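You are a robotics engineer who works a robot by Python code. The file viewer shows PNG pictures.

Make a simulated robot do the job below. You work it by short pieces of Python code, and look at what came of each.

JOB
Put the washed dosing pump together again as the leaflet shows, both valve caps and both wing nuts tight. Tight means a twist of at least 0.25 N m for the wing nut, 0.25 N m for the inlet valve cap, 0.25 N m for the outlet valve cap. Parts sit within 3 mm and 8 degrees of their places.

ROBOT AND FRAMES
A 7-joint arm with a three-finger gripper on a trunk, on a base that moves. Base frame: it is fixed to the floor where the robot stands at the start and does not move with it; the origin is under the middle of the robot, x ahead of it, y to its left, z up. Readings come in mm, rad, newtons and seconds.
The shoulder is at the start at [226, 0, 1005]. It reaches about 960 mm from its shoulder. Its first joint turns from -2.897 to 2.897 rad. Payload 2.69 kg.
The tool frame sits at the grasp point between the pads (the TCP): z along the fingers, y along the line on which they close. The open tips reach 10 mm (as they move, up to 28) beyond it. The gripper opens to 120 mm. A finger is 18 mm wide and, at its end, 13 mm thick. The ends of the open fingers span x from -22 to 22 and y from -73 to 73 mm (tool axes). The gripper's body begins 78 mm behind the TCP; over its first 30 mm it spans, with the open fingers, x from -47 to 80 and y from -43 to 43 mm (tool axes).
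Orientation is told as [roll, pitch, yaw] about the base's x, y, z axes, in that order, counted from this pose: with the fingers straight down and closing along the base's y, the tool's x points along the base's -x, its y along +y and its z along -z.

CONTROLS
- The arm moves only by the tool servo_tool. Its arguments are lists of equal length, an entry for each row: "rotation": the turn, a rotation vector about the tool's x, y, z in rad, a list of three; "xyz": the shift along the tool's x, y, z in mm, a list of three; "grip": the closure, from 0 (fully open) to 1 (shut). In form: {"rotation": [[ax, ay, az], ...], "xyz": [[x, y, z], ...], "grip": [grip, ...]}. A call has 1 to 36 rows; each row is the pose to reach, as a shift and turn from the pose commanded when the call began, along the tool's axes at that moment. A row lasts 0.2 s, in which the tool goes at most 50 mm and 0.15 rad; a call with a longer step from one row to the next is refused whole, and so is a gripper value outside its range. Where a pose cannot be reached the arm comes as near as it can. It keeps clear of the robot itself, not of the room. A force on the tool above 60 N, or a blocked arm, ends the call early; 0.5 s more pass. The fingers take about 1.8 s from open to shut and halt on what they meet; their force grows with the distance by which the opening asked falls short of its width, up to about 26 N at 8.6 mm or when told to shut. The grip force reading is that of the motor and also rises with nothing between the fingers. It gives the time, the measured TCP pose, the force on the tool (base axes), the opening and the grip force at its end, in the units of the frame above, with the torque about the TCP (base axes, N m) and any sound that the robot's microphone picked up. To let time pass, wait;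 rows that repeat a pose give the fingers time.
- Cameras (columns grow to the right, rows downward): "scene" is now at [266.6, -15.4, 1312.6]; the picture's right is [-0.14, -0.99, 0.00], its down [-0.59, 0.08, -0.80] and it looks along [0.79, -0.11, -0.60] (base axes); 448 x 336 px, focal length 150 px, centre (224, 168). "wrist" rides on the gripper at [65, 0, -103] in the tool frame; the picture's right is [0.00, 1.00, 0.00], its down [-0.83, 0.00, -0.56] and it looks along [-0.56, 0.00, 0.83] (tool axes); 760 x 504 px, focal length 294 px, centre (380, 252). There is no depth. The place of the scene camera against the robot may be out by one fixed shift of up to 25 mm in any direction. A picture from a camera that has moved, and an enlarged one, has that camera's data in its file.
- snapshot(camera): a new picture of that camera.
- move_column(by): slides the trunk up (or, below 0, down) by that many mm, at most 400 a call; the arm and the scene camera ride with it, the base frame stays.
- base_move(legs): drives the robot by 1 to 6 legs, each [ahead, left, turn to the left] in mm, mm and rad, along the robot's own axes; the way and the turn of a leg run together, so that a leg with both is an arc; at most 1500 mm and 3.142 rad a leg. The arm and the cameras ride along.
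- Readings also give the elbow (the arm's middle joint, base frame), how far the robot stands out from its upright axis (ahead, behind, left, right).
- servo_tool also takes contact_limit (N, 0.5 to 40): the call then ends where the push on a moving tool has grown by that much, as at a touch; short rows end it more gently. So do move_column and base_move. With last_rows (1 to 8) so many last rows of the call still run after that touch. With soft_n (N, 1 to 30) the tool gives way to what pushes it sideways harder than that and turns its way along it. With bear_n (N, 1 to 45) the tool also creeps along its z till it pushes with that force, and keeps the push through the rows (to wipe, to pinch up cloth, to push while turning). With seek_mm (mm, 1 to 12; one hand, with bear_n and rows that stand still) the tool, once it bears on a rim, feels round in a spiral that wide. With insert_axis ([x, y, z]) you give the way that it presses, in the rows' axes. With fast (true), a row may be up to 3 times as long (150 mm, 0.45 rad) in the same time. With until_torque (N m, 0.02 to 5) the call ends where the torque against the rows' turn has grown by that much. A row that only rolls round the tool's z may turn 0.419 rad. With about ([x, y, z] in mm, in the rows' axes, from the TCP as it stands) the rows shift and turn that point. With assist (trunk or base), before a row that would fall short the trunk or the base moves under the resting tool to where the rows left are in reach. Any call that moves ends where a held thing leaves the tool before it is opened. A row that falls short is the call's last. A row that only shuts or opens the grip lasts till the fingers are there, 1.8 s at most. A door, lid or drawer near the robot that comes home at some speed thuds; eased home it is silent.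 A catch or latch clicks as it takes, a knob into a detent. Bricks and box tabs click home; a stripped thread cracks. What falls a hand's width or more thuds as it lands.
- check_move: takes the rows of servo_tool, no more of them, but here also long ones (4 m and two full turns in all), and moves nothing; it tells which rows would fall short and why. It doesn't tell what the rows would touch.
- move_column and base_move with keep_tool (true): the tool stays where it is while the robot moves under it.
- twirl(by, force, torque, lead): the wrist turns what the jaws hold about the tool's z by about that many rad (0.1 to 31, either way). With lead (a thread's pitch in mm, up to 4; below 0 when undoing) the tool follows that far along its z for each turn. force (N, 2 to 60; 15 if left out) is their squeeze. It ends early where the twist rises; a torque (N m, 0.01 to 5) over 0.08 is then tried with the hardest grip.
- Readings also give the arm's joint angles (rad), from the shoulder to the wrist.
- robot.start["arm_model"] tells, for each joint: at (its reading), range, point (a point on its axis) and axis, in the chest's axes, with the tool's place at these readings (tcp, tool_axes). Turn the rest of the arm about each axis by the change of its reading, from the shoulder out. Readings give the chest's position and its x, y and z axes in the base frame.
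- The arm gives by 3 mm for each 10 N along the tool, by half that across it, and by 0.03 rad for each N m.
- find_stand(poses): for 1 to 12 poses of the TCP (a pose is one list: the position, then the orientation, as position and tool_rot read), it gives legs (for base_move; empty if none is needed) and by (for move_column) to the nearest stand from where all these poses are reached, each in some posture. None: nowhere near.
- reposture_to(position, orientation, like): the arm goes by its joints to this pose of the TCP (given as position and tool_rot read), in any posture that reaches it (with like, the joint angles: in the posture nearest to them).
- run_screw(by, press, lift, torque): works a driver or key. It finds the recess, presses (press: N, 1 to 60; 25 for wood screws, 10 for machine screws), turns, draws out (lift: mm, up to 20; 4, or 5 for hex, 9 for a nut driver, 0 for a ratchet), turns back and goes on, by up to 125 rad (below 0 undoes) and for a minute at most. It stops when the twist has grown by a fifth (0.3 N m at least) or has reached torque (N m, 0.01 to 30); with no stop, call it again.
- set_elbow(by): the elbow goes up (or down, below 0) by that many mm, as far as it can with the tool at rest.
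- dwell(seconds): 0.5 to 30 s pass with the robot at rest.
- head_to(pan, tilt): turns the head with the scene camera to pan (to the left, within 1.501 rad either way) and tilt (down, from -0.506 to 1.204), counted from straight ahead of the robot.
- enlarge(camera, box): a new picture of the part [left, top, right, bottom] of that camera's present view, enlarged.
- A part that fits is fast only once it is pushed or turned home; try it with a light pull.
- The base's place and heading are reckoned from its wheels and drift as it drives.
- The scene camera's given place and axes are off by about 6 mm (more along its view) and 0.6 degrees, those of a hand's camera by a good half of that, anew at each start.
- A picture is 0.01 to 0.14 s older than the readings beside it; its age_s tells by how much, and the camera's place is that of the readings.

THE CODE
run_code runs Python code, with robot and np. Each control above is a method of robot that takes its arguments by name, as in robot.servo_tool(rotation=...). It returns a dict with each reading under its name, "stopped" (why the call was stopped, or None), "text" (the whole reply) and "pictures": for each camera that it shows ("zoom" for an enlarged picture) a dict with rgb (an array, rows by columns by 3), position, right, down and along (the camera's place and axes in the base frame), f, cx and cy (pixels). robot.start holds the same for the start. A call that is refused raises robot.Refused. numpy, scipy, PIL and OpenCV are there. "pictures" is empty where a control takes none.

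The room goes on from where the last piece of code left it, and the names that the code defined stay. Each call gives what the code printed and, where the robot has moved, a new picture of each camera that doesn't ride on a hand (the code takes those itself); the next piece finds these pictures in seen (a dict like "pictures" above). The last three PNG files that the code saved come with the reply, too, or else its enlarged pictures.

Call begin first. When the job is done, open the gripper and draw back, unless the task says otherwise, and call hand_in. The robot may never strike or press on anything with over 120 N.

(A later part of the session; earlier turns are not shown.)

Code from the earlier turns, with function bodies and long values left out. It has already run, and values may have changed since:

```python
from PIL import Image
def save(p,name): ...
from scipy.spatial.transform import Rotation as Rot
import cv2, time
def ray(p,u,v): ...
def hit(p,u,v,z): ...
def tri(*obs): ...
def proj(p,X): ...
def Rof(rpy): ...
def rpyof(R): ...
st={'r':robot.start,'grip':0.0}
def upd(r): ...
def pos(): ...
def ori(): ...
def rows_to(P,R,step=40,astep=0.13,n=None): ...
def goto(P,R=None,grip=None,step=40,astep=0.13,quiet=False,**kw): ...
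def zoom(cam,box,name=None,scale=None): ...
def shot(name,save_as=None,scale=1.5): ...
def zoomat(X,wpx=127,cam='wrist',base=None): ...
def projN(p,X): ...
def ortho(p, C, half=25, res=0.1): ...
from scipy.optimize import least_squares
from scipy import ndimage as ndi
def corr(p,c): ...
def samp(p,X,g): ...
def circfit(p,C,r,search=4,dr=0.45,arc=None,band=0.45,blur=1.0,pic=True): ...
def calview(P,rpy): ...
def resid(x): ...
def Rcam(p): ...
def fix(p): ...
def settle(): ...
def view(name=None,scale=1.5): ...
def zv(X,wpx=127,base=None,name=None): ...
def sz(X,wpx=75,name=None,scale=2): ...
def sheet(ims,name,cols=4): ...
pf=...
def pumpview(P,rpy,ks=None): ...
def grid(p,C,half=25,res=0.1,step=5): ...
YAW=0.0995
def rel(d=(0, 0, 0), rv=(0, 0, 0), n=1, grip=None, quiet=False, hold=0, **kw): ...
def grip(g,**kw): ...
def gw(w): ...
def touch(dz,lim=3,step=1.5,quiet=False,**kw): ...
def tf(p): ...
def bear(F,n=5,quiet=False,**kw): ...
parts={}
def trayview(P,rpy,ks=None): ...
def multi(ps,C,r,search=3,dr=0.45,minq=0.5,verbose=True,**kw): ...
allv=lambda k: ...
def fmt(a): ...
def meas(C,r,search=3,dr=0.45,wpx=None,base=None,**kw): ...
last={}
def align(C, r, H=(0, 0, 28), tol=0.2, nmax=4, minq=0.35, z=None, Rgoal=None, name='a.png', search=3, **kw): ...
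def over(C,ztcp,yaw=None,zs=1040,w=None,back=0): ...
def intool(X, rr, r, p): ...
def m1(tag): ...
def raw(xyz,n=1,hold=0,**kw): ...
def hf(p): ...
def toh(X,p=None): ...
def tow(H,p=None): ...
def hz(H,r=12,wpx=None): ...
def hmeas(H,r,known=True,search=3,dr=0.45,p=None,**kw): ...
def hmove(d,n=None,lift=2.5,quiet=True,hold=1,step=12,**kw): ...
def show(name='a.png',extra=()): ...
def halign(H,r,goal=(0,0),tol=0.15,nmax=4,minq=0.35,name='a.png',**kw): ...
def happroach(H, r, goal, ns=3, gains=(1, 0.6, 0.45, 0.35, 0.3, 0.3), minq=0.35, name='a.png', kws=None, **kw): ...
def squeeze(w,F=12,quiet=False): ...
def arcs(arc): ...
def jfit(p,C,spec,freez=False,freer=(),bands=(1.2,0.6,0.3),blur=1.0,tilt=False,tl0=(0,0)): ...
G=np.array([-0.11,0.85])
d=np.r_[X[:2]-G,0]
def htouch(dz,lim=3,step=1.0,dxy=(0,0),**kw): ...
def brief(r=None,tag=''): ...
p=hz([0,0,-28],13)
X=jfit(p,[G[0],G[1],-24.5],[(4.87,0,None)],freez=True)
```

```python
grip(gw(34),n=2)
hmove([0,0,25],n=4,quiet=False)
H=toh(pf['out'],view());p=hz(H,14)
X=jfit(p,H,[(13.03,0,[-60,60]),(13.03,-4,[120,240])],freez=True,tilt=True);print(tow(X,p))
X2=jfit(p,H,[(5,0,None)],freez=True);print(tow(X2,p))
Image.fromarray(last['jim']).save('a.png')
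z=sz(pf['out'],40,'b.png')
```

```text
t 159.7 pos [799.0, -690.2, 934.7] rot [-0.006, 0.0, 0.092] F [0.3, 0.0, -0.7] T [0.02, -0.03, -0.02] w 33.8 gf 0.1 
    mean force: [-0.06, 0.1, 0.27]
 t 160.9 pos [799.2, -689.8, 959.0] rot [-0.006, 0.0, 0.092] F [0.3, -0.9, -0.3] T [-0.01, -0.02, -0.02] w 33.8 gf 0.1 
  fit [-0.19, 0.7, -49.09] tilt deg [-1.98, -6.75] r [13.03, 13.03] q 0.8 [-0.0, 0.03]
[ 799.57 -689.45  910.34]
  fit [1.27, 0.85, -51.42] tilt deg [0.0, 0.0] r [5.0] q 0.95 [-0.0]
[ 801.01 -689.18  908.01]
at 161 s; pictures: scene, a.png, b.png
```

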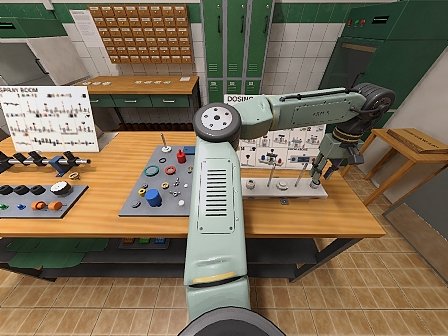

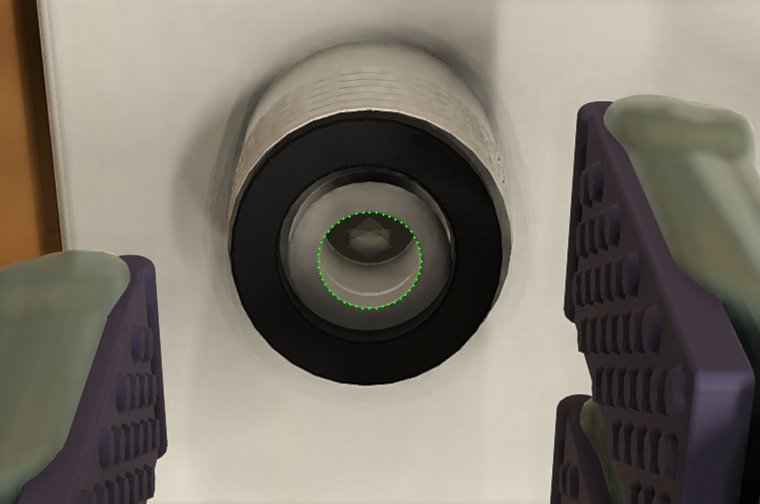

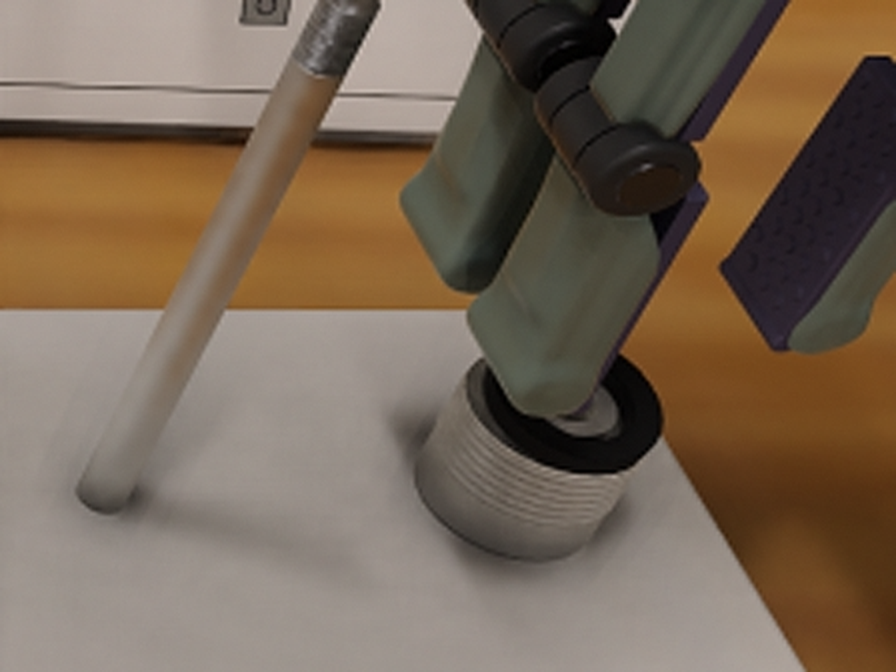

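```python
ps=[]
goto([800,-745,960],[0,0,YAW],grip=gw(120),quiet=True) if 0 else None
goto([745,-695,965],[0,0,YAW],quiet=True);settle()
p=zv(pf['out'],100);ps.append(p)
X=jfit(p,[800,-689.3,909],[(13.03,0,[-60,60]),(13.03,-4,[120,240])],freez=True,tilt=True);i1=last['jim']
X2=jfit(p,[800,-689.3,908.5],[(5,0,None)],freez=True)
goto([790,-775,965],[0,0,YAW],quiet=True);settle()
p=zv(pf['out'],100);ps.append(p)
z=sz(pf['out'],40)
sheet([i1,p['rgb'],cv2.resize(z['rgb'],(672,504))],'a.png',2)
```

```text
fit [800.22, -689.27, 907.78] tilt deg [10.12, -6.98] r [13.03, 13.03] q 0.69 [-0.02, -0.0]
  fit [799.65, -687.99, 907.43] tilt deg [0.0, 0.0] r [5.0] q 1.0 [-0.0]
at 164 s; pictures: scene, a.png
```

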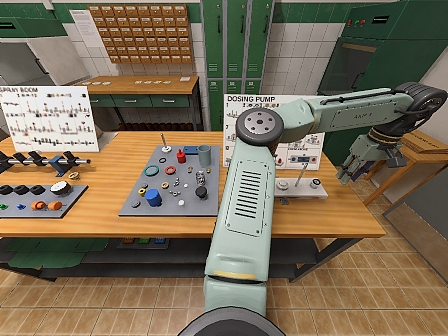

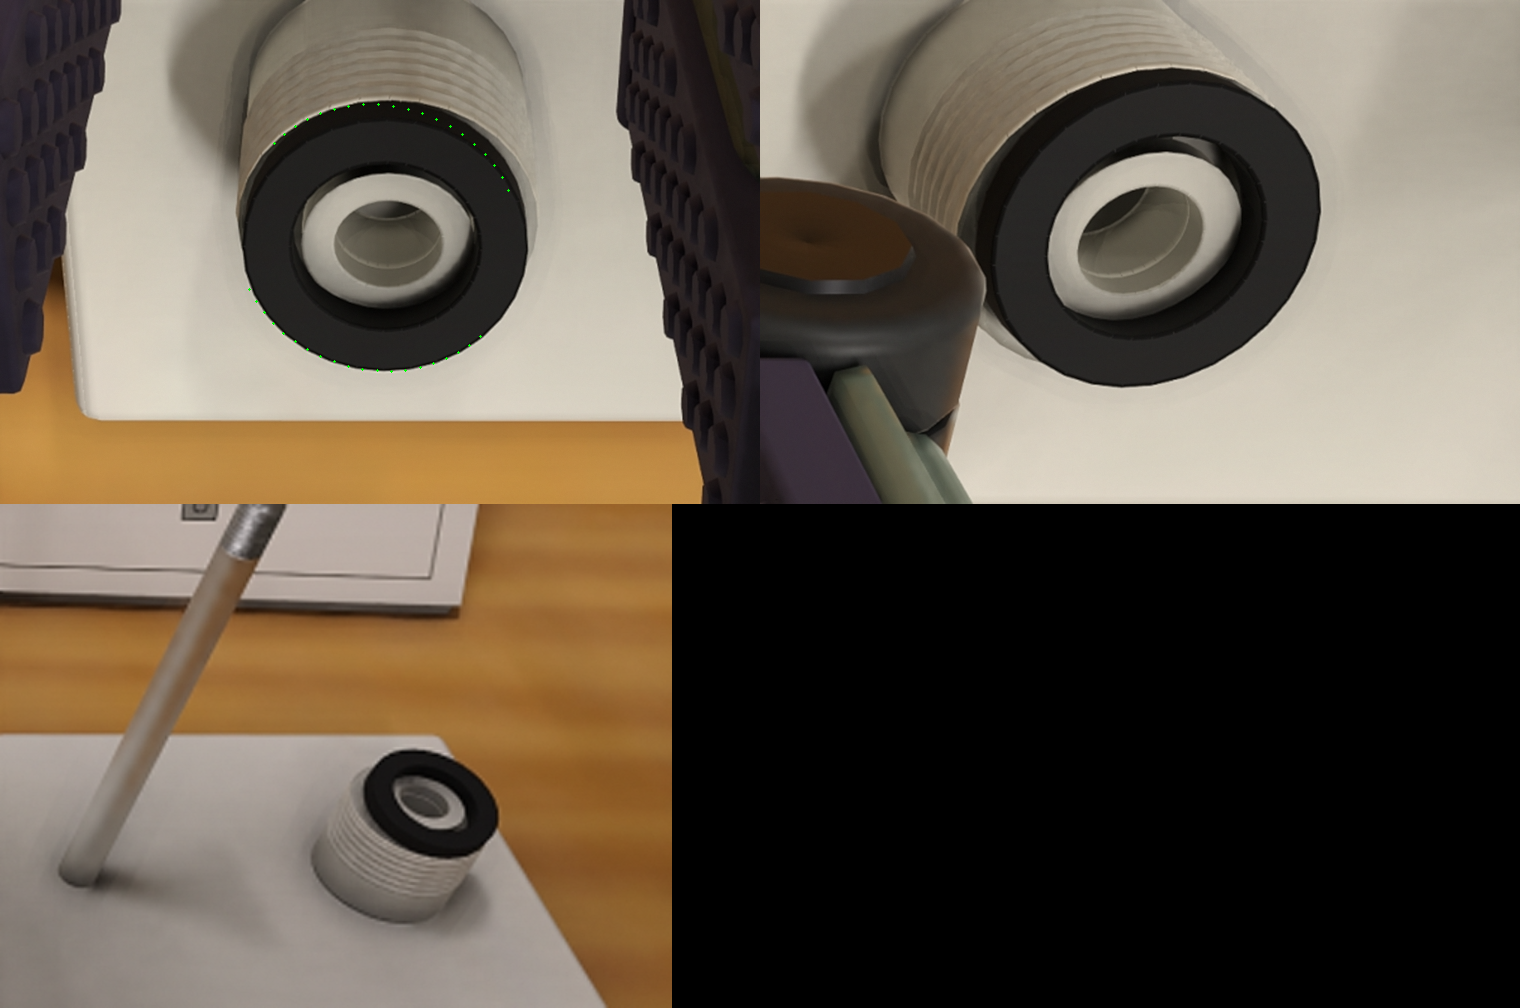

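```python
X=jfit(ps[0],[800,-688.5,909.5],[(13.03,0,[-80,80]),(13.03,-4,[110,250])],freez=True,tilt=True,tl0=(0,-0.1),bands=(1.2,0.8,0.5,0.3));i1=last['jim']
X=jfit(ps[0],X,[(13.03,0,None),(13.03,-4,[110,250])],freez=True,tilt=True,tl0=last['tl'],bands=(0.4,0.3));i1=last['jim']
X2=jfit(ps[1],[800,-688.5,908],[(5,0,None)],freez=True)
X=jfit(ps[1],X2+[0,0,1.5],[(13.03,0,[-30,130]),(13.03,-4,[160,290])],freez=True,tilt=True,tl0=(0,-0.1),bands=(1.2,0.8,0.5,0.3));i2=last['jim']
sheet([i1,i2],'a.png',2)
```

```text
fit [798.25, -688.46, 909.92] tilt deg [1.48, -8.65] r [13.03, 13.03] q 0.86 [-0.0, -0.0]
  fit [797.85, -688.55, 910.65] tilt deg [1.68, -6.93] r [13.03, 13.03] q 0.75 [-0.02, 0.05]
  fit [799.8, -688.12, 906.86] tilt deg [0.0, 0.0] r [5.0] q 1.0 [0.0]
  fit [798.02, -688.71, 909.98] tilt deg [0.86, -8.7] r [13.03, 13.03] q 0.91 [-0.01, -0.0]
at 164 s; pictures: a.png
```

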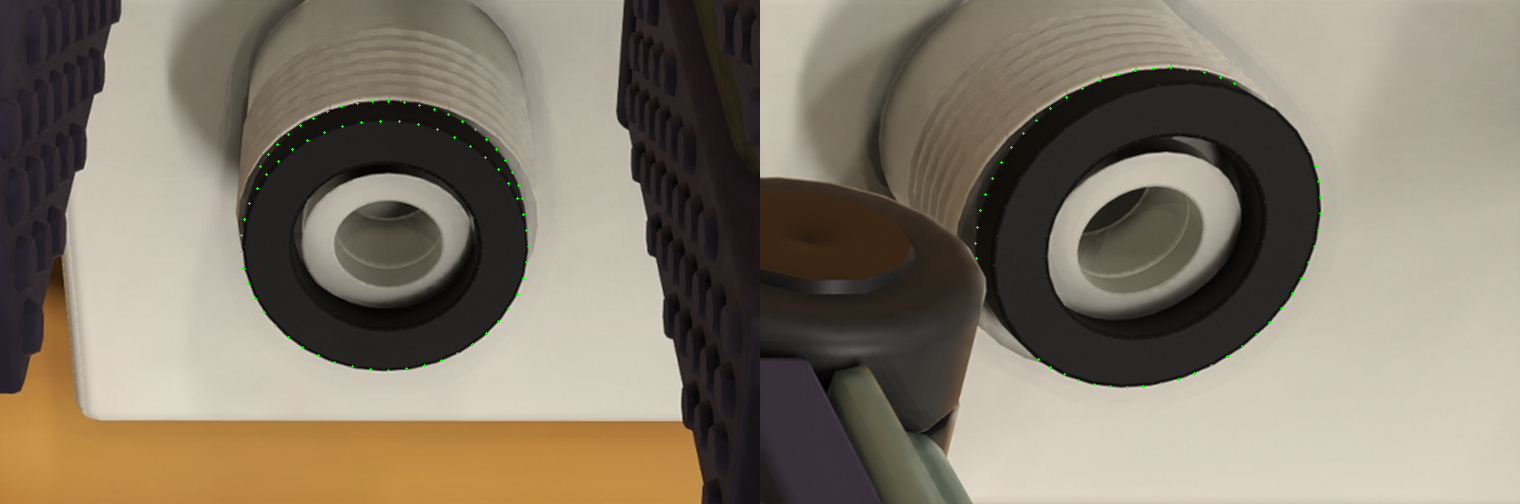

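```python
OUT=np.array([800.0,-688.5,907.8]); 
def yawv(y): return np.array([np.cos(y),np.sin(y),0]),np.array([-np.sin(y),np.cos(y),0])
ex,ey=yawv(YAW)
P=OUT-ex*41-ey*6
goto([P[0],P[1],965],[0,0,YAW],grip=gw(4),quiet=True);grip(gw(4),quiet=True)
goto([P[0],P[1],934.3],[0,0,YAW],step=10,contact_limit=4)
settle();v=view();print(v['TP'],toh(OUT,v))
z=sz(OUT,40,'a.png')
```

```text
t 166.9 pos [761.6, -699.4, 934.0] rot [0.002, -0.001, 0.102] F [0.2, 0.8, 0.0] T [0.01, 0.02, -0.03] w 3.7 gf 0.1 
[ 761.3  -699.79  934.02] [ 39.66   7.24 -26.23]
at 167 s; pictures: scene, a.png
```

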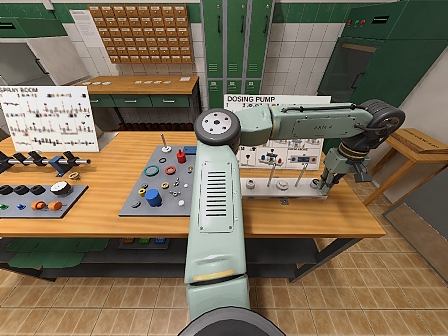

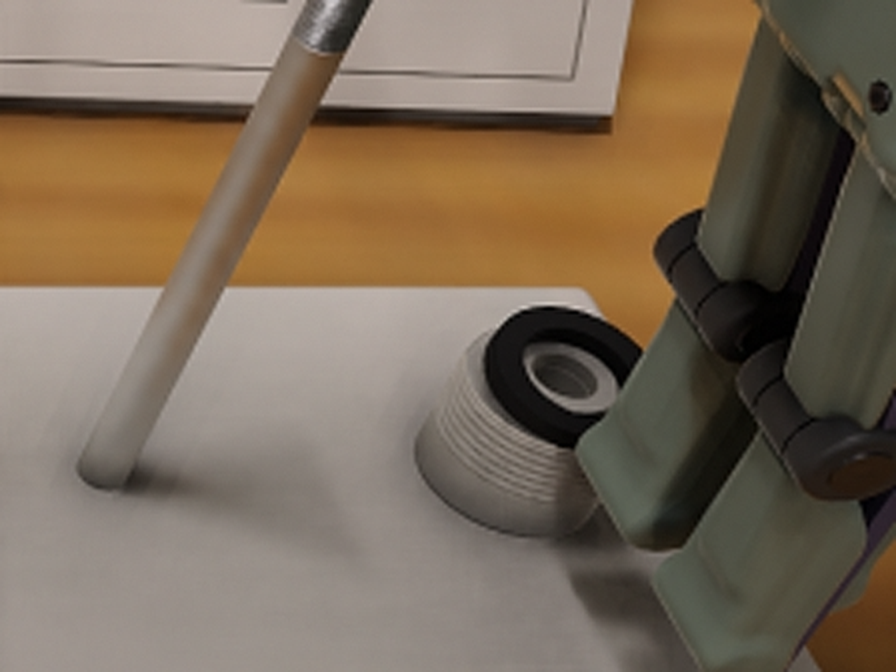

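```python
hmove([4.8,0,0],n=6,contact_limit=2.5,quiet=False)
z=sz(OUT,40)
hmove([-5,0,0],n=2);hmove([0,0,30])
goto([760,-693,965],[0,0,YAW],grip=gw(45),quiet=True);grip(gw(45),quiet=True);settle()
p=zv(OUT,100)
X2=jfit(p,OUT,[(5,0,None)],freez=True)
X=jfit(p,X2+[0,0,0.6],[(13.03,0,[-80,80]),(13.03,-4,[110,250])],freez=True,tilt=True,bands=(1.2,0.8,0.5,0.3))
sheet([last['jim'],cv2.resize(z['rgb'],(672,504))],'a.png',2)
```

```text
t 168.9 pos [765.0, -700.2, 932.6] rot [0.001, -0.001, 0.103] F [0.2, -0.3, 0.1] T [-0.01, 0.01, 0.04] w 3.7 gf 0.2 
  fit [800.41, -688.89, 907.05] tilt deg [0.0, 0.0] r [5.0] q 1.0 [-0.0]
  fit [800.59, -689.12, 907.8] tilt deg [-0.04, -0.02] r [13.03, 13.03] q 1.0 [0.0, -0.0]
at 173 s; pictures: scene, a.png
```

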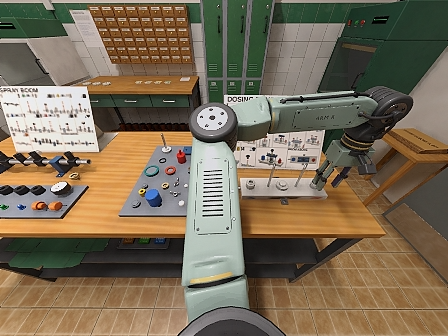

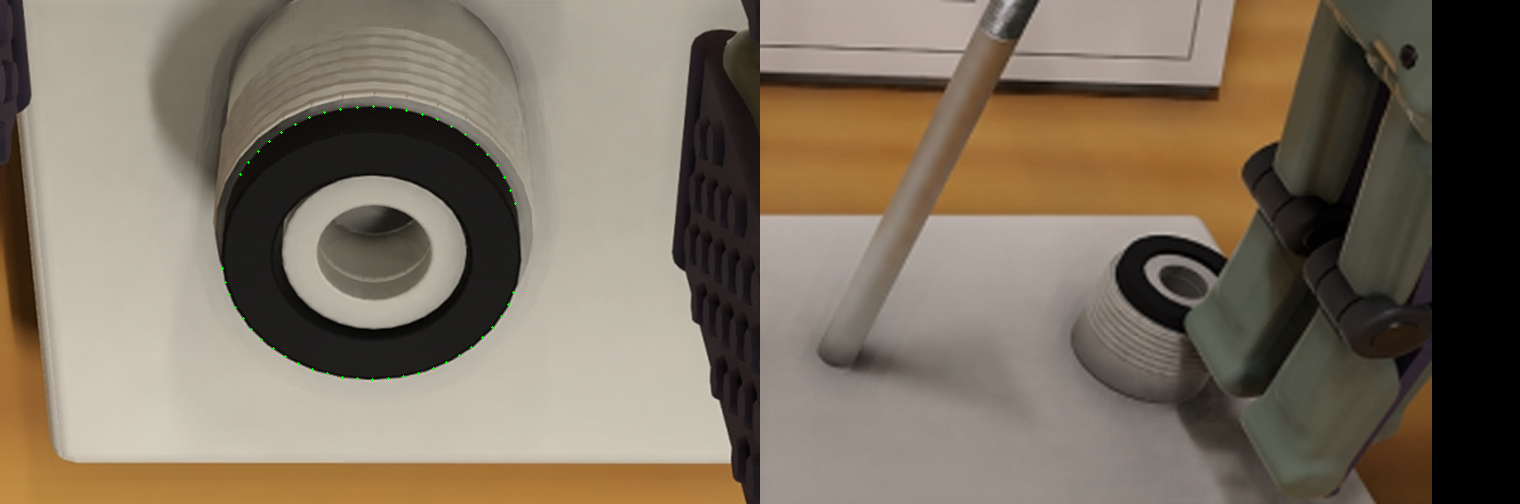

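```python
over(parts['oL'],945,w=44,zs=1040)
settle()
def ringspec(r,t,inner=None):
    s=[(r,0,[-75,75]),(r,-t,[110,250])]
    if inner: s+=[(inner,0,[110,250]),(inner,-t,[-70,70])]
    return s
def hfit(H,spec,r=None,coarse=None,**kw):
    r=r or max(s[0] for s in spec)
    p=hz(H,r);H=np.array(H,float)
    if coarse: H=circfit(p,H+[0,0,coarse[1]],coarse[0],search=4,pic=False)[0]-[0,0,coarse[1]]
    X=jfit(p,H,spec,**kw);last['p']=p;last['W']=tow(X,p)
    return X
def japproach(H,spec,goal,ns=2,gains=(1,0.6,0.45,0.35,0.3,0.3),minq=0.5,name='a.png',coarse=None,final=True,**kw):
    H=np.array(H,float);goal=np.array(goal,float);E=None
    for i in range(ns+1):
        if i==ns and not final: X=E;break
        X=hfit(H,spec,coarse=coarse if i==0 else None,**kw)
        if last['jq']<minq and i<ns: Image.fromarray(last['jim']).save('a.png');raise RuntimeError('poor fit')
        if i==ns: break
        E=X if E is None else E+(X-E)*gains[i]
        d=E-goal; d[2]/=(ns-i)
        hmove(d);E=E-d;H=E
    if name: Image.fromarray(last['jim']).save(name)
    last['E']=E;print('  world',fmt(last['W']),'tcp',fmt(pos()))
    return X
H=toh(parts['oL']+[0,0,1],view())
X=hfit(H,ringspec(16.03,4,11.58),coarse=(16,0),freez=True,freer=(2,3));print(last['W'])
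X=japproach(X,ringspec(16.03,4,11.58),[0,0.3,-33],freez=True)
```

```text
fit [-0.66, -1.62, -69.12] tilt deg [0.0, 0.0] r [16.03, 16.03, 11.58, 11.56] q 0.87 [0.0, 0.0, 0.0, 0.0]
[900.31 -53.73 873.91]
  fit [-0.65, -1.62, -69.17] tilt deg [0.0, 0.0] r [16.03, 16.03, 11.58, 11.58] q 0.87 [0.01, -0.0, -0.0, -0.02]
  fit [-0.6, -0.13, -50.76] tilt deg [0.0, 0.0] r [16.03, 16.03, 11.58, 11.58] q 0.82 [0.0, -0.0, 0.22, -0.02]
  fit [0.42, -0.06, -31.79] tilt deg [0.0, 0.0] r [16.03, 16.03, 11.58, 11.58] q 0.69 [-0.03, -0.0, 0.22, 0.05]
  world [899.93, -53.86, 873.87] tcp [899.4, -53.5, 906.2]
at 181 s; pictures: scene, a.png
```

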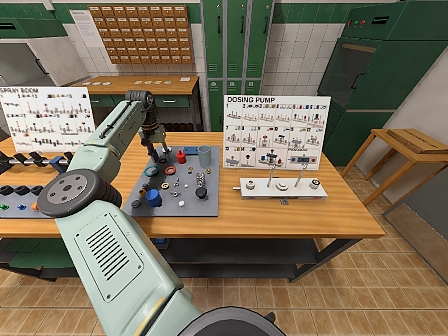

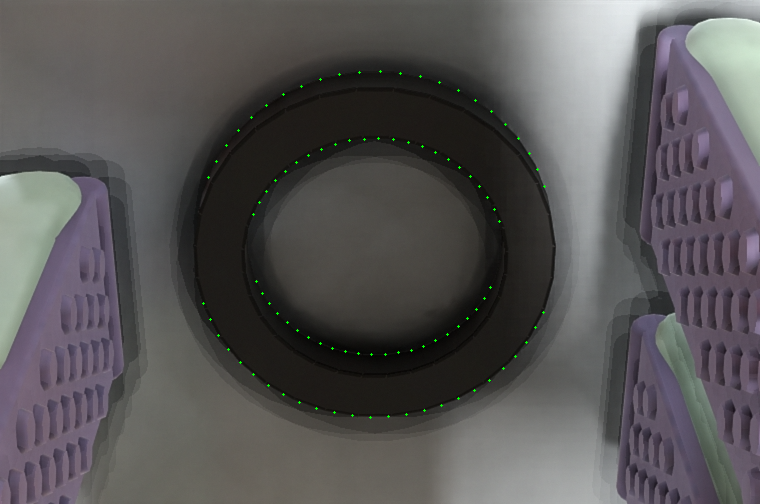

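```python
TRAY=870.0
hmove([0.2,-0.2,-7.2],n=4,contact_limit=3,quiet=False)
X=hfit([0,0.3,-24.6],ringspec(16.03,4,11.58),freez=True)
grip(gw(35),quiet=True)
squeeze(31,12)
hmove([0,0,20],n=3,quiet=False)
X=hfit([0,0.6,-24.6],ringspec(16.03,4,11.58),freez=True,tilt=True)
Image.fromarray(last['jim']).save('a.png')
```

```text
t 181.8 pos [899.8, -53.7, 900.6] rot [0.001, 0.002, 0.101] F [-0.2, -0.2, 0.7] T [0.0, -0.02, 0.01] w 44.6 gf 0.0 
  fit [2.16, 0.7, -30.08] tilt deg [0.0, 0.0] r [16.03, 16.03, 11.58, 11.58] q 0.56 [0.06, -0.1, -0.02, -0.05]
 t 183.2 pos [899.7, -53.6, 900.9] rot [0.001, 0.001, 0.101] F [0.4, 0.5, 0.8] T [0.04, 0.03, 0.02] w 30.3 gf 7.8 
    mean force: [-0.27, -0.26, 0.5]
 t 184.4 pos [900.8, -53.5, 919.8] rot [0.001, 0.001, 0.101] F [-0.8, 0.1, -0.9] T [-0.02, 0.0, 0.0] w 30.3 gf 7.3 
  fit [-0.17, 0.77, -26.1] tilt deg [-0.47, -0.1] r [16.03, 16.03, 11.58, 11.58] q 0.95 [-0.01, -0.02, 0.01, 0.0]
at 184 s; pictures: scene, a.png
```

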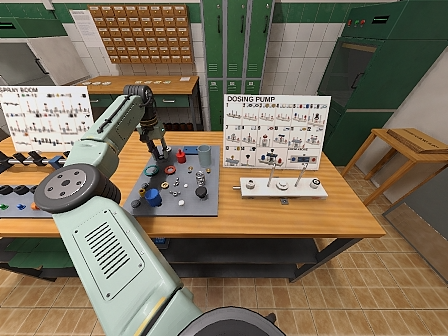

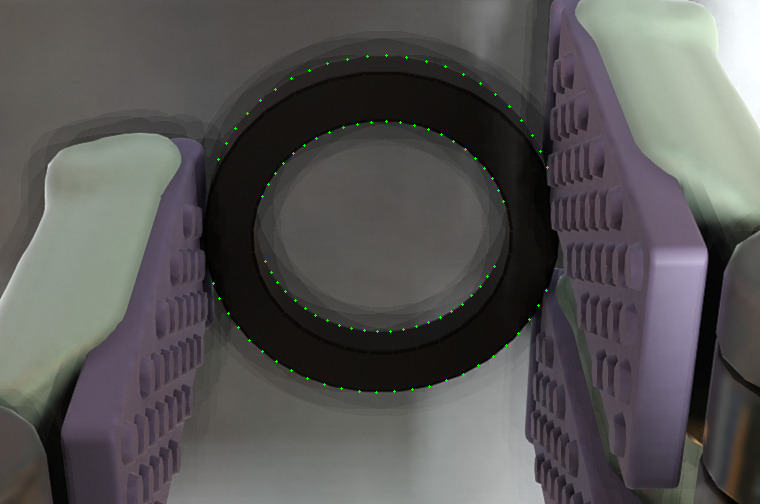

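```python
IN=np.array([776.3,-450.2,907.8])
over(IN,995,zs=1030)
settle()
G=hfit([0,0.7,-26],ringspec(16.03,4,11.58),freez=True,tilt=True);i1=last['jim']
H=toh(IN,view());print(H)
X=hfit(H,[(8,0,None)],r=14,coarse=(8,0));print(last['W'])
X=hfit(X,[(8,0,None),(11,0,[-60,60])],r=14,freez=True,freer=(1,));print(last['W'])
sheet([i1,last['jim']],'a.png');brief()
```

```text
fit [-0.23, 0.77, -25.91] tilt deg [-0.36, 0.01] r [16.03, 16.03, 11.58, 11.58] q 0.98 [-0.0, -0.0, 0.0, 0.0]
[ -1.48   0.73 -86.33]
  fit [-0.87, 1.04, -86.33] tilt deg [0.0, 0.0] r [8.0] q 0.71 [0.02]
[ 776.87 -449.83  907.8 ]
  fit [-1.26, 1.06, -85.04] tilt deg [0.0, 0.0] r [8.0, 10.8] q 0.63 [-0.0, 0.01]
[ 776.48 -449.85  909.09]
 t 189.2 pos [777.9, -450.8, 994.5] rot [0.001, 0.001, 0.101] F [0.4, 0.6, 0.1] T [0.02, -0.02, -0.02] w 30.3 gf 7.7 
    mean force: [0.34, -0.14, 0.0]
at 189 s; pictures: scene, a.png
```

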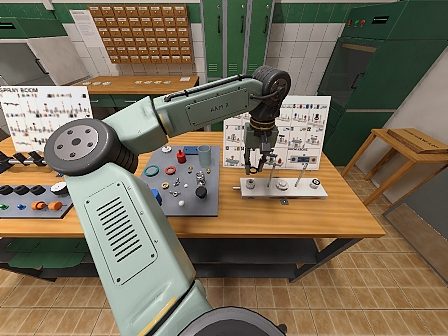

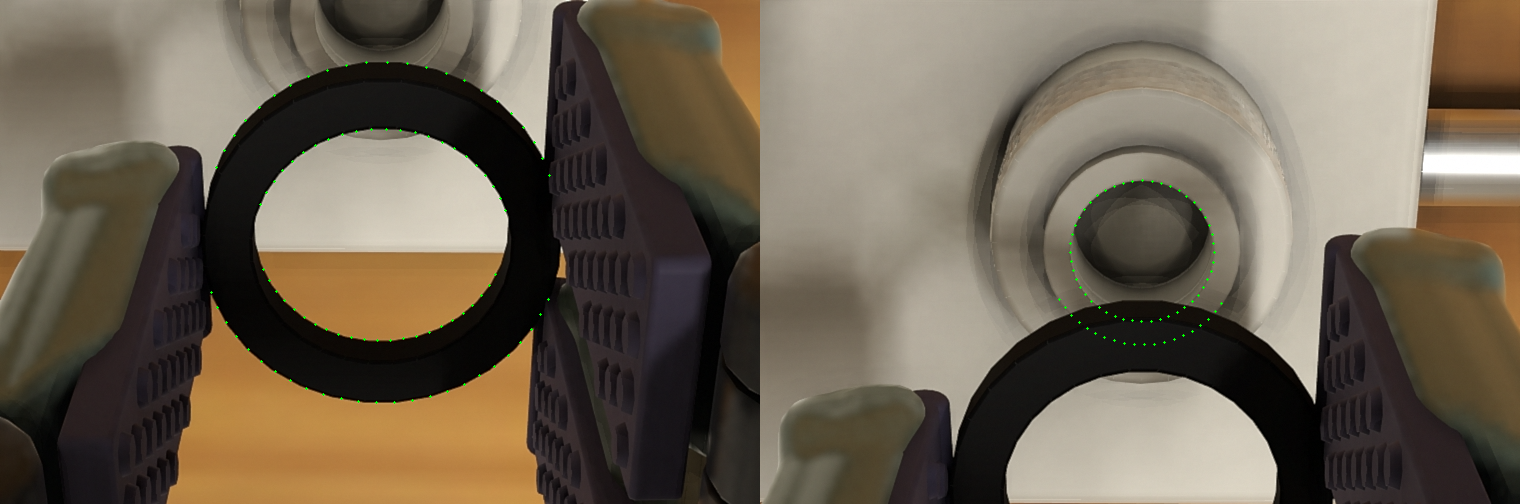

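```python
hmove([-0.95-G[0],1.05-G[1],-86.2+33],step=10)
X=hfit([G[0],G[1],-33],[(8,0,None)],r=14,freez=True);print(last['W'])
for i in range(3):
    d=np.r_[X[:2]-G[:2],0]
    if np.linalg.norm(d)<0.35: break
    hmove(d*0.7)
    X=hfit([G[0],G[1],X[2]],[(8,0,None)],r=14,freez=True);print(last['W'])
Image.fromarray(last['jim']).save('a.png')
```

```text
fit [-0.45, 1.23, -32.46] tilt deg [0.0, 0.0] r [8.0] q 0.93 [0.0]
[ 776.01 -450.33  908.98]
  fit [-3.79, 0.19, -26.03] tilt deg [0.0, 0.0] r [8.0] q 0.51 [0.01]
[ 772.06 -450.02  915.19]
  fit [2.93, 0.76, -32.5] tilt deg [0.0, 0.0] r [8.0] q 0.96 [-0.0]
[ 776.34 -450.52  907.5 ]
  fit [0.38, 1.02, -32.51] tilt deg [0.0, 0.0] r [8.0] q 0.94 [-0.0]
[ 777.56 -450.55  907.81]
at 193 s; pictures: scene, a.png
```

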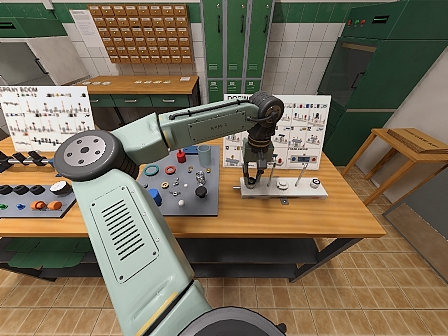

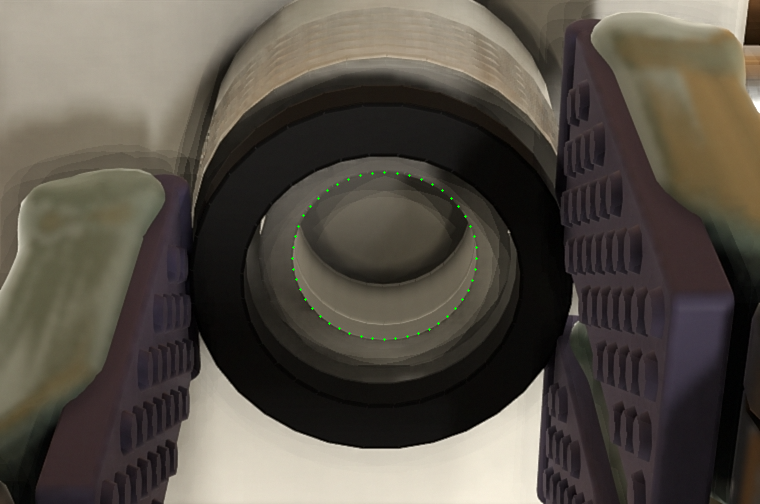

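```python
import io,contextlib
def rfit(p,H,spec,good=0.85,**kw):
    best=None
    for off,b in [((0,0,0),(1.2,.6,.3)),((0,0,0),(.7,.4,.3)),((.8,0,0),(.7,.4,.3)),((-.8,0,0),(.7,.4,.3)),((0,.8,0),(.7,.4,.3)),((0,-.8,0),(.7,.4,.3)),((1.6,0,0),(.9,.4,.3)),((-1.6,0,0),(.9,.4,.3))]:
        s=io.StringIO()
        try:
            with contextlib.redirect_stdout(s): X=jfit(p,np.array(H,float)+off,spec,bands=b,**kw)
        except Exception as e: continue
        if best is None or last['jq']>best[1]['jq']: best=(X,dict(last),s.getvalue())
        if best[1]['jq']>good: break
    last.update(best[1]);print(best[2],end='');return best[0]
def hfit(H,spec,r=None,coarse=None,p=None,**kw):
    r=r or max(s[0] for s in spec)
    p=p or hz(H,r);H=np.array(H,float)
    if coarse: H=circfit(p,H+[0,0,coarse[1]],coarse[0],search=4,pic=False)[0]-[0,0,coarse[1]]
    X=rfit(p,H,spec,**kw);last['p']=p;last['W']=tow(X,p)
    return X
def jsave(name='a.png'): Image.fromarray(last['jim']).save(name)
hmove([0.45,0.25,-2.0],n=2,lift=0,contact_limit=3)
X=hfit([G[0],G[1],-30.5],[(8,0,None)],r=14,freez=True)
d=X[:2]-G[:2]
if np.linalg.norm(d)<0.6:
    htouch(6.5,2.5,dxy=d*0.5)
    X=hfit([G[0],G[1],-26.7],[(8,0,None)],r=14,freez=True)
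    X=hfit(G,ringspec(16.03,4,11.58),p=last['p'],freez=True,tilt=True)
jsave()
```

```text
fit [0.37, 0.93, -31.05] tilt deg [0.0, 0.0] r [8.0] q 0.95 [-0.0]
at 194 s; pictures: scene, a.png
```

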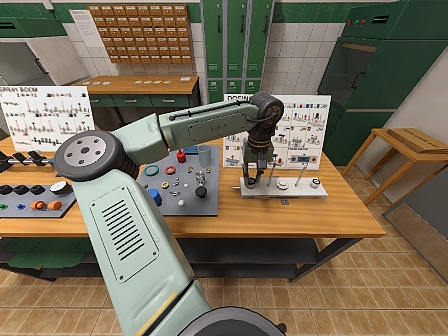

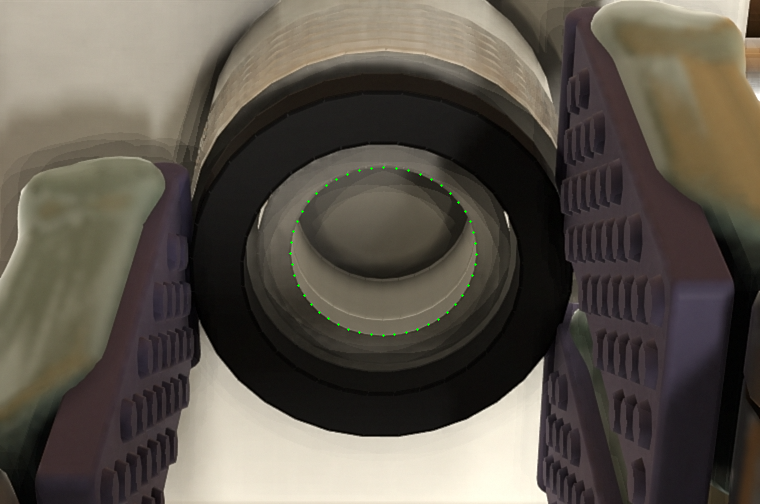

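```python
def center_on(goal,H,spec,tol=0.35,n=5,gain=0.7,minq=0.7,**kw):
    X=hfit(H,spec,**kw)
    for i in range(n):
        d=np.r_[X[:2]-np.array(goal)[:2],0]
        if np.linalg.norm(d)<tol or last['jq']<minq: break
        g=1.0 if np.linalg.norm(d)>1.1 else gain
        hmove(d*g)
        X=hfit(X-d*g,spec,**kw)
    return X
X=center_on(G,X,[(8,0,None)],r=14,freez=True)
d=X[:2]-G[:2]
if np.linalg.norm(d)<0.6:
    htouch(6.5,2.5)
    X=hfit([G[0],G[1],-26.7],[(8,0,None)],r=14,freez=True)
    X=hfit(G,ringspec(16.03,4,11.58),p=last['p'],freez=True,tilt=True)
jsave()
```

```text
fit [0.37, 0.93, -31.05] tilt deg [0.0, 0.0] r [8.0] q 0.96 [-0.0]
  fit [-0.64, 0.82, -30.32] tilt deg [0.0, 0.0] r [8.0] q 0.92 [-0.0]
  fit [-0.63, 0.92, -30.27] tilt deg [0.0, 0.0] r [8.0] q 0.96 [-0.0]
  fit [0.36, 0.9, -30.38] tilt deg [0.0, 0.0] r [8.0] q 0.95 [-0.0]
  fit [-0.46, 0.92, -30.38] tilt deg [0.0, 0.0] r [8.0] q 0.92 [0.0]
 t 198.4 pos [777.7, -450.1, 934.2] rot [0.001, 0.001, 0.101] F [0.1, -0.6, 0.9] T [0.01, -0.02, 0.02] w 30.3 gf 8.0 STOP:stopped in row 6: the force on the tool changed by as much as was asked
  fit [-0.51, 0.14, -26.41] tilt deg [0.0, 0.0] r [8.0] q 0.96 [-0.0]
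  fit [-0.31, 0.76, -25.72] tilt deg [-0.41, 0.24] r [16.03, 16.03, 11.58, 11.58] q 0.8 [-0.01, 0.02, -0.0, 0.06]
at 198 s; pictures: scene, a.png
```

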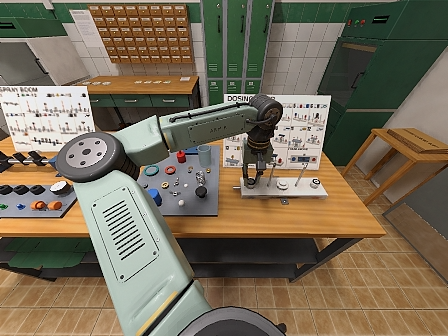

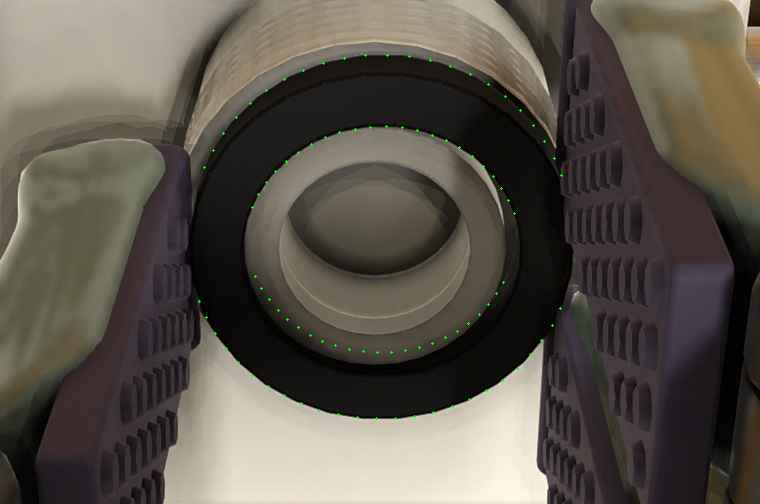

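```python
grip(gw(42),n=2,quiet=True)
hmove([0,0,30],n=4)
X2=hfit([0,0.5,-56.4],[(8,0,None)],r=16,freez=True);print(last['W'])
X=hfit(X2+[0,0,.7],ringspec(16.03,4),p=last['p'],freez=True,tilt=True);i1=last['jim']
over(parts['seatS'],950,w=40,zs=1030);settle()
H=toh(parts['seatS'],view())
X=hfit(H,[(13,0,None),(8.5,0,None)],coarse=(13,0),freez=True,freer=(1,));print(last['W'])
sheet([i1,last['jim']],'a.png')
```

```text
fit [0.16, 0.72, -57.87] tilt deg [0.0, 0.0] r [8.0] q 0.93 [-0.0]
[ 777.05 -449.87  907.23]
  fit [0.05, 1.28, -56.82] tilt deg [-0.15, 0.32] r [16.03, 16.03] q 0.89 [-0.01, 0.0]
  fit [-0.97, -0.45, -67.85] tilt deg [0.0, 0.0] r [13.0, 8.78] q 0.96 [-0.0, -0.0]
[ 750.04 -125.91  882.56]
at 205 s; pictures: scene, a.png
```

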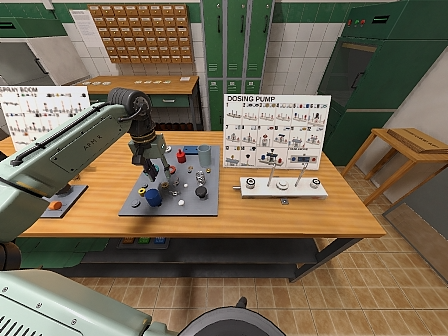

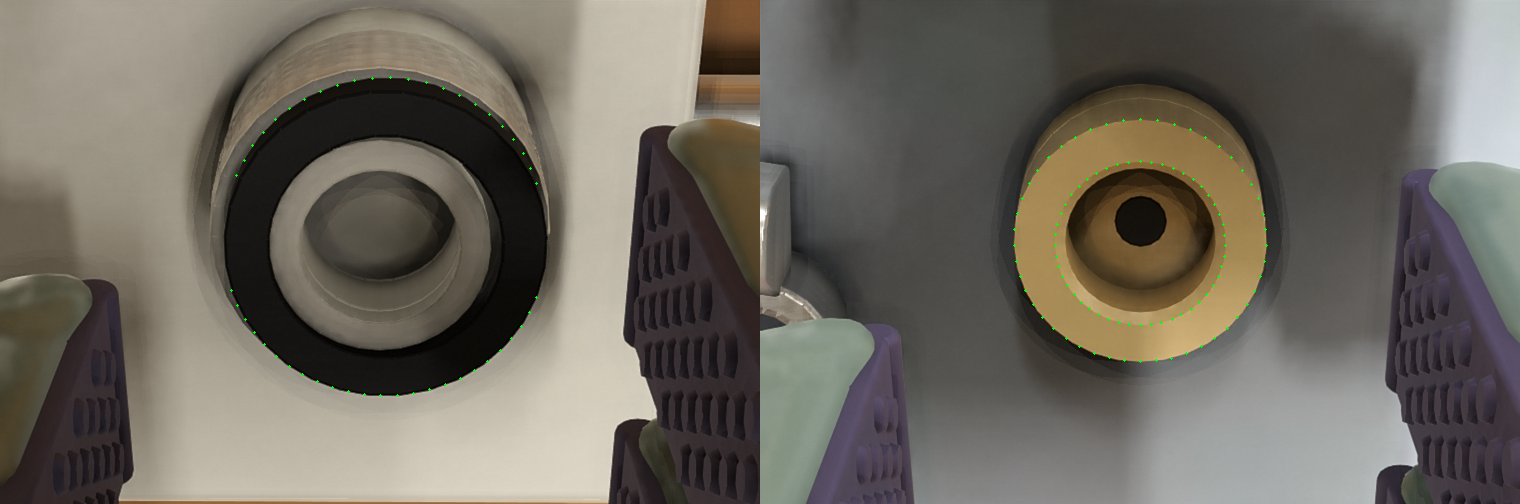

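```python
grip(gw(34),quiet=True)
seatSspec=[(13,0,None),(8.78,0,None)]
X=japproach(X,seatSspec,[0,0.4,-32],freez=True)
hmove([last['E'][0]*0+0.4*(X[0]-0),0.4*(X[1]-0.4),X[2]+19.5],n=4,contact_limit=4,quiet=False)
X=hfit([0,0.4,-19.5],seatSspec,freez=True)
squeeze(25,15)
hmove([0,0,25],n=6,quiet=False)
G=hfit([0,0.6,-19.5],seatSspec,freez=True,tilt=True);jsave()
z=sz(pos()+[0,0,-25],40,'b.png',1.5)
```

```text
fit [-0.98, -0.5, -67.9] tilt deg [0.0, 0.0] r [13.0, 8.78] q 0.97 [-0.0, -0.0]
  fit [1.0, 0.35, -50.64] tilt deg [0.0, 0.0] r [13.0, 8.78] q 0.97 [0.0, -0.0]
  fit [0.32, 0.15, -31.67] tilt deg [0.0, 0.0] r [13.0, 8.78] q 0.96 [-0.0, 0.0]
  world [750.94, -125.46, 882.69] tcp [750.7, -125.6, 914.4]
 t 208.7 pos [750.1, -125.7, 902.3] rot [-0.001, -0.007, 0.099] F [-0.5, 0.0, -0.9] T [-0.01, 0.02, -0.02] w 33.7 gf 0.0 
  fit [0.12, 0.55, -19.44] tilt deg [0.0, 0.0] r [13.0, 8.78] q 0.95 [0.0, 0.0]
 t 209.7 pos [750.0, -125.7, 902.3] rot [-0.001, -0.007, 0.099] F [0.5, 0.4, -0.3] T [-0.03, -0.04, -0.02] w 25.1 gf 12.6 
    mean force: [0.07, 0.0, 0.07]
 t 211.2 pos [750.4, -127.0, 926.6] rot [-0.001, -0.007, 0.099] F [-0.2, 0.0, 0.5] T [-0.03, 0.0, -0.01] w 25.1 gf 11.9 
  fit [0.02, 0.34, -19.24] tilt deg [0.14, 0.56] r [13.0, 8.78] q 0.97 [-0.02, 0.0]
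at 211 s; pictures: scene, a.png, b.png
```

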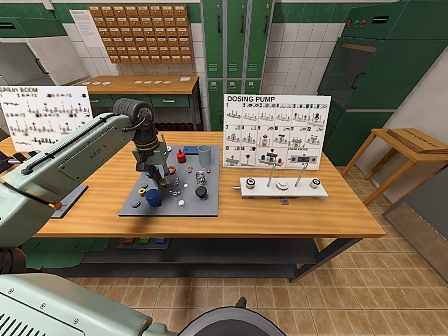

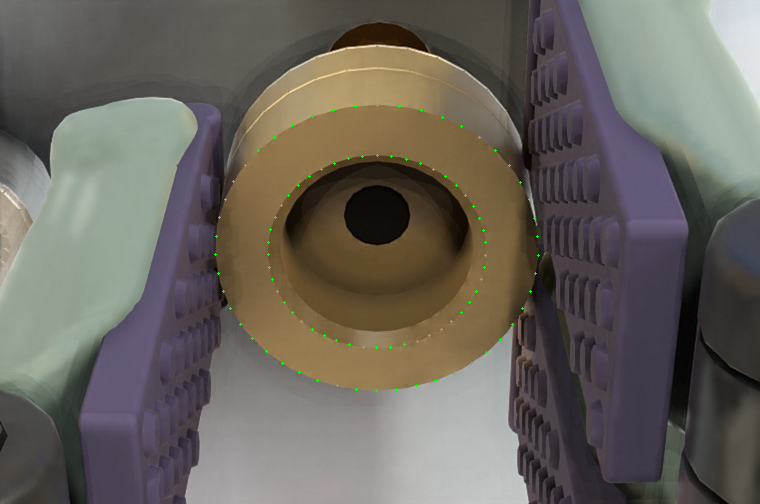

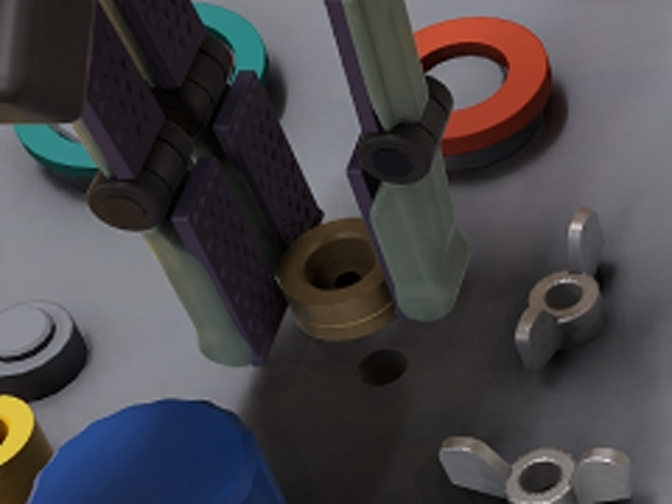

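```python
G=hfit(G,seatSspec+[(13,-12,[110,250])],freez=True,freer=(2,))
over(OUT,1005,zs=1060);settle()
G=hfit(G,seatSspec,freez=True,tilt=True)
H=toh(OUT,view());print(H)
outspec=[(5,0,[60,300]),(13.03,-3.3,[115,245])]
X=hfit(H,outspec,r=14,freez=True);print(last['W']);i1=last['jim']
X=hfit(H,outspec,r=14,p=last['p']);print(last['W'])
d=np.r_[X[:2]-G[:2],X[2]+70];hmove(d)
X=hfit(X-d,[(13.03,-3.3,[115,245]),(8,0,[130,230])],r=14);print(last['W'])
sheet([i1,last['jim']],'a.png');brief()
```

```text
fit [0.19, 0.34, -19.57] tilt deg [0.0, 0.0] r [13.0, 8.78, 13.12] q 0.97 [-0.0, -0.0, 0.0]
  fit [0.07, 0.35, -19.27] tilt deg [0.21, 0.56] r [13.0, 8.78] q 0.95 [-0.02, 0.01]
[ -0.48  -0.97 -97.04]
  fit [-0.04, -1.44, -100.81] tilt deg [0.0, 0.0] r [5.0, 13.03] q 0.79 [0.0, -0.01]
[ 800.48 -688.92  904.03]
  fit [-1.14, -1.46, -97.04] tilt deg [0.0, 0.0] r [5.0, 13.03] q 0.77 [0.0, -0.05]
[ 799.39 -689.05  907.8 ]
  fit [0.57, -0.11, -70.0] tilt deg [0.0, 0.0] r [13.03, 8.0] q 0.72 [-0.03, 0.17]
[ 799.89 -689.5   908.97]
 t 218.3 pos [798.9, -689.1, 978.8] rot [-0.001, 0.002, 0.102] F [-0.6, 0.5, 0.2] T [0.0, 0.01, -0.03] w 25.1 gf 12.8
at 218 s; pictures: scene, a.png
```

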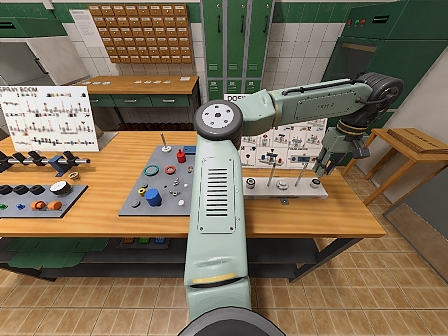

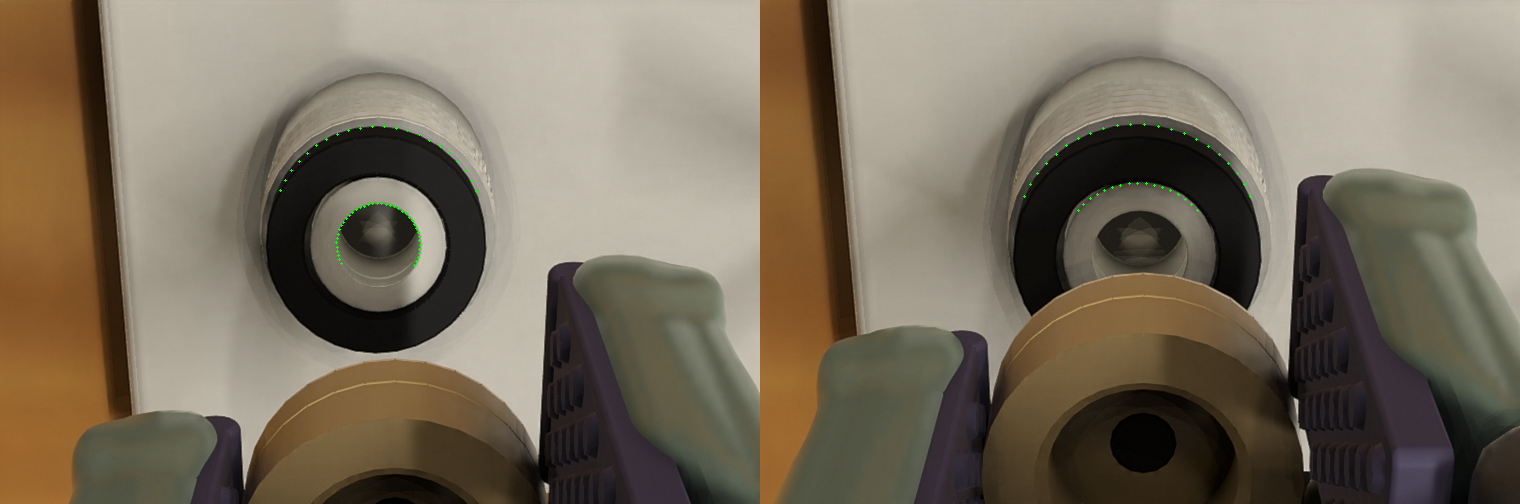

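```python
Xb=hfit(X+[0,0,-0.6],[(5,0,[90,270])],p=last['p'])
Xr=hfit(X+[0,0,-0.6],[(13.03,-3.3,[100,260])],p=last['p'])
off=(Xb-Xr);print(off)
d=np.r_[(Xb[:2]-G[:2])*0.7,Xb[2]+45];hmove(d)
X=hfit(Xr-d,[(13.03,-3.3,[115,245])],r=14)+off;print(X)
d=(X[:2]-G[:2])*0.5
hmove([d[0],d[1],-3],lift=0)
htouch(13,3)
X=hfit(G,seatSspec,freez=True,tilt=True);print(last['W']);jsave()
z=sz(OUT,40,'b.png',1.5)
```

```text
fit [0.67, 0.14, -70.6] tilt deg [0.0, 0.0] r [5.0] q 0.83 [0.0]
  fit [0.79, -0.14, -70.6] tilt deg [0.0, 0.0] r [13.03] q 1.0 [-0.0]
[-0.12  0.28  0.  ]
  fit [0.66, -0.61, -45.0] tilt deg [0.0, 0.0] r [13.03] q 1.0 [0.0]
[  0.54  -0.33 -45.  ]
 t 222.8 pos [799.7, -690.1, 940.5] rot [-0.001, 0.0, 0.102] F [-0.2, 0.7, 0.8] T [-0.01, -0.01, -0.01] w 25.1 gf 12.6 STOP:stopped in row 13: the force on the tool changed by as much as was asked
  fit [0.06, 0.35, -19.26] tilt deg [0.12, 0.6] r [13.0, 8.78] q 0.95 [-0.01, 0.0]
[ 800.08 -689.51  921.02]
at 223 s; pictures: scene, a.png, b.png
```

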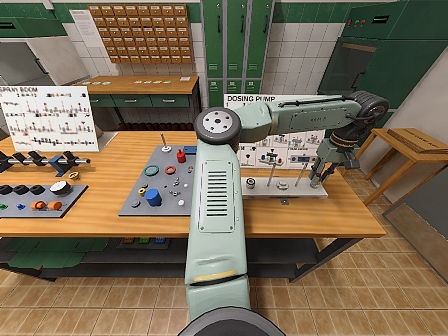

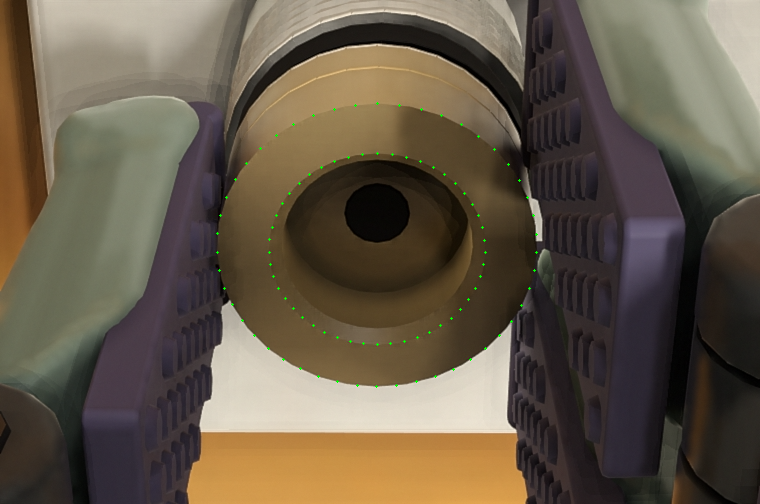

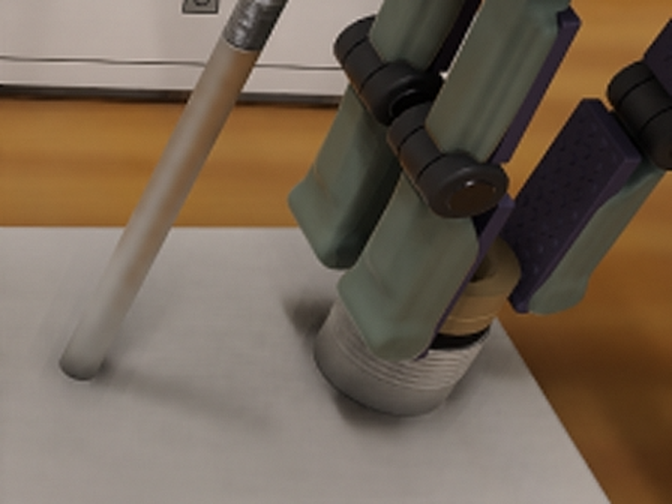

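```python
grip(gw(36),n=2,quiet=True)
hmove([0,0,30],n=4)
X=hfit(X+[0,0,-30],seatSspec,freez=True,tilt=True);print(last['W']);jsave()
goto([800,-689,1050],[0,0,YAW],quiet=True)
goto([740,-400,1050],[0,0,YAW],quiet=True)
r=upd(robot.base_move(legs=[[0,140,0]]));brief(r);print(r['robot x, y, heading'])
r=upd(robot.head_to(pan=0.6,tilt=0.7))
```

```text
fit [0.13, 0.03, -49.26] tilt deg [-0.09, -0.0] r [13.0, 8.78] q 0.96 [-0.02, 0.02]
[ 800.11 -689.68  920.84]
 t 229.9 pos [728.6, -259.0, 1051.8] rot [0.001, -0.002, 0.095] F [-1.0, 0.4, 0.8] T [0.01, -0.02, -0.01] w 35.8 gf 0.0 
[111.0, -282.9, 0.098]
at 231 s; pictures: scene, a.png
```

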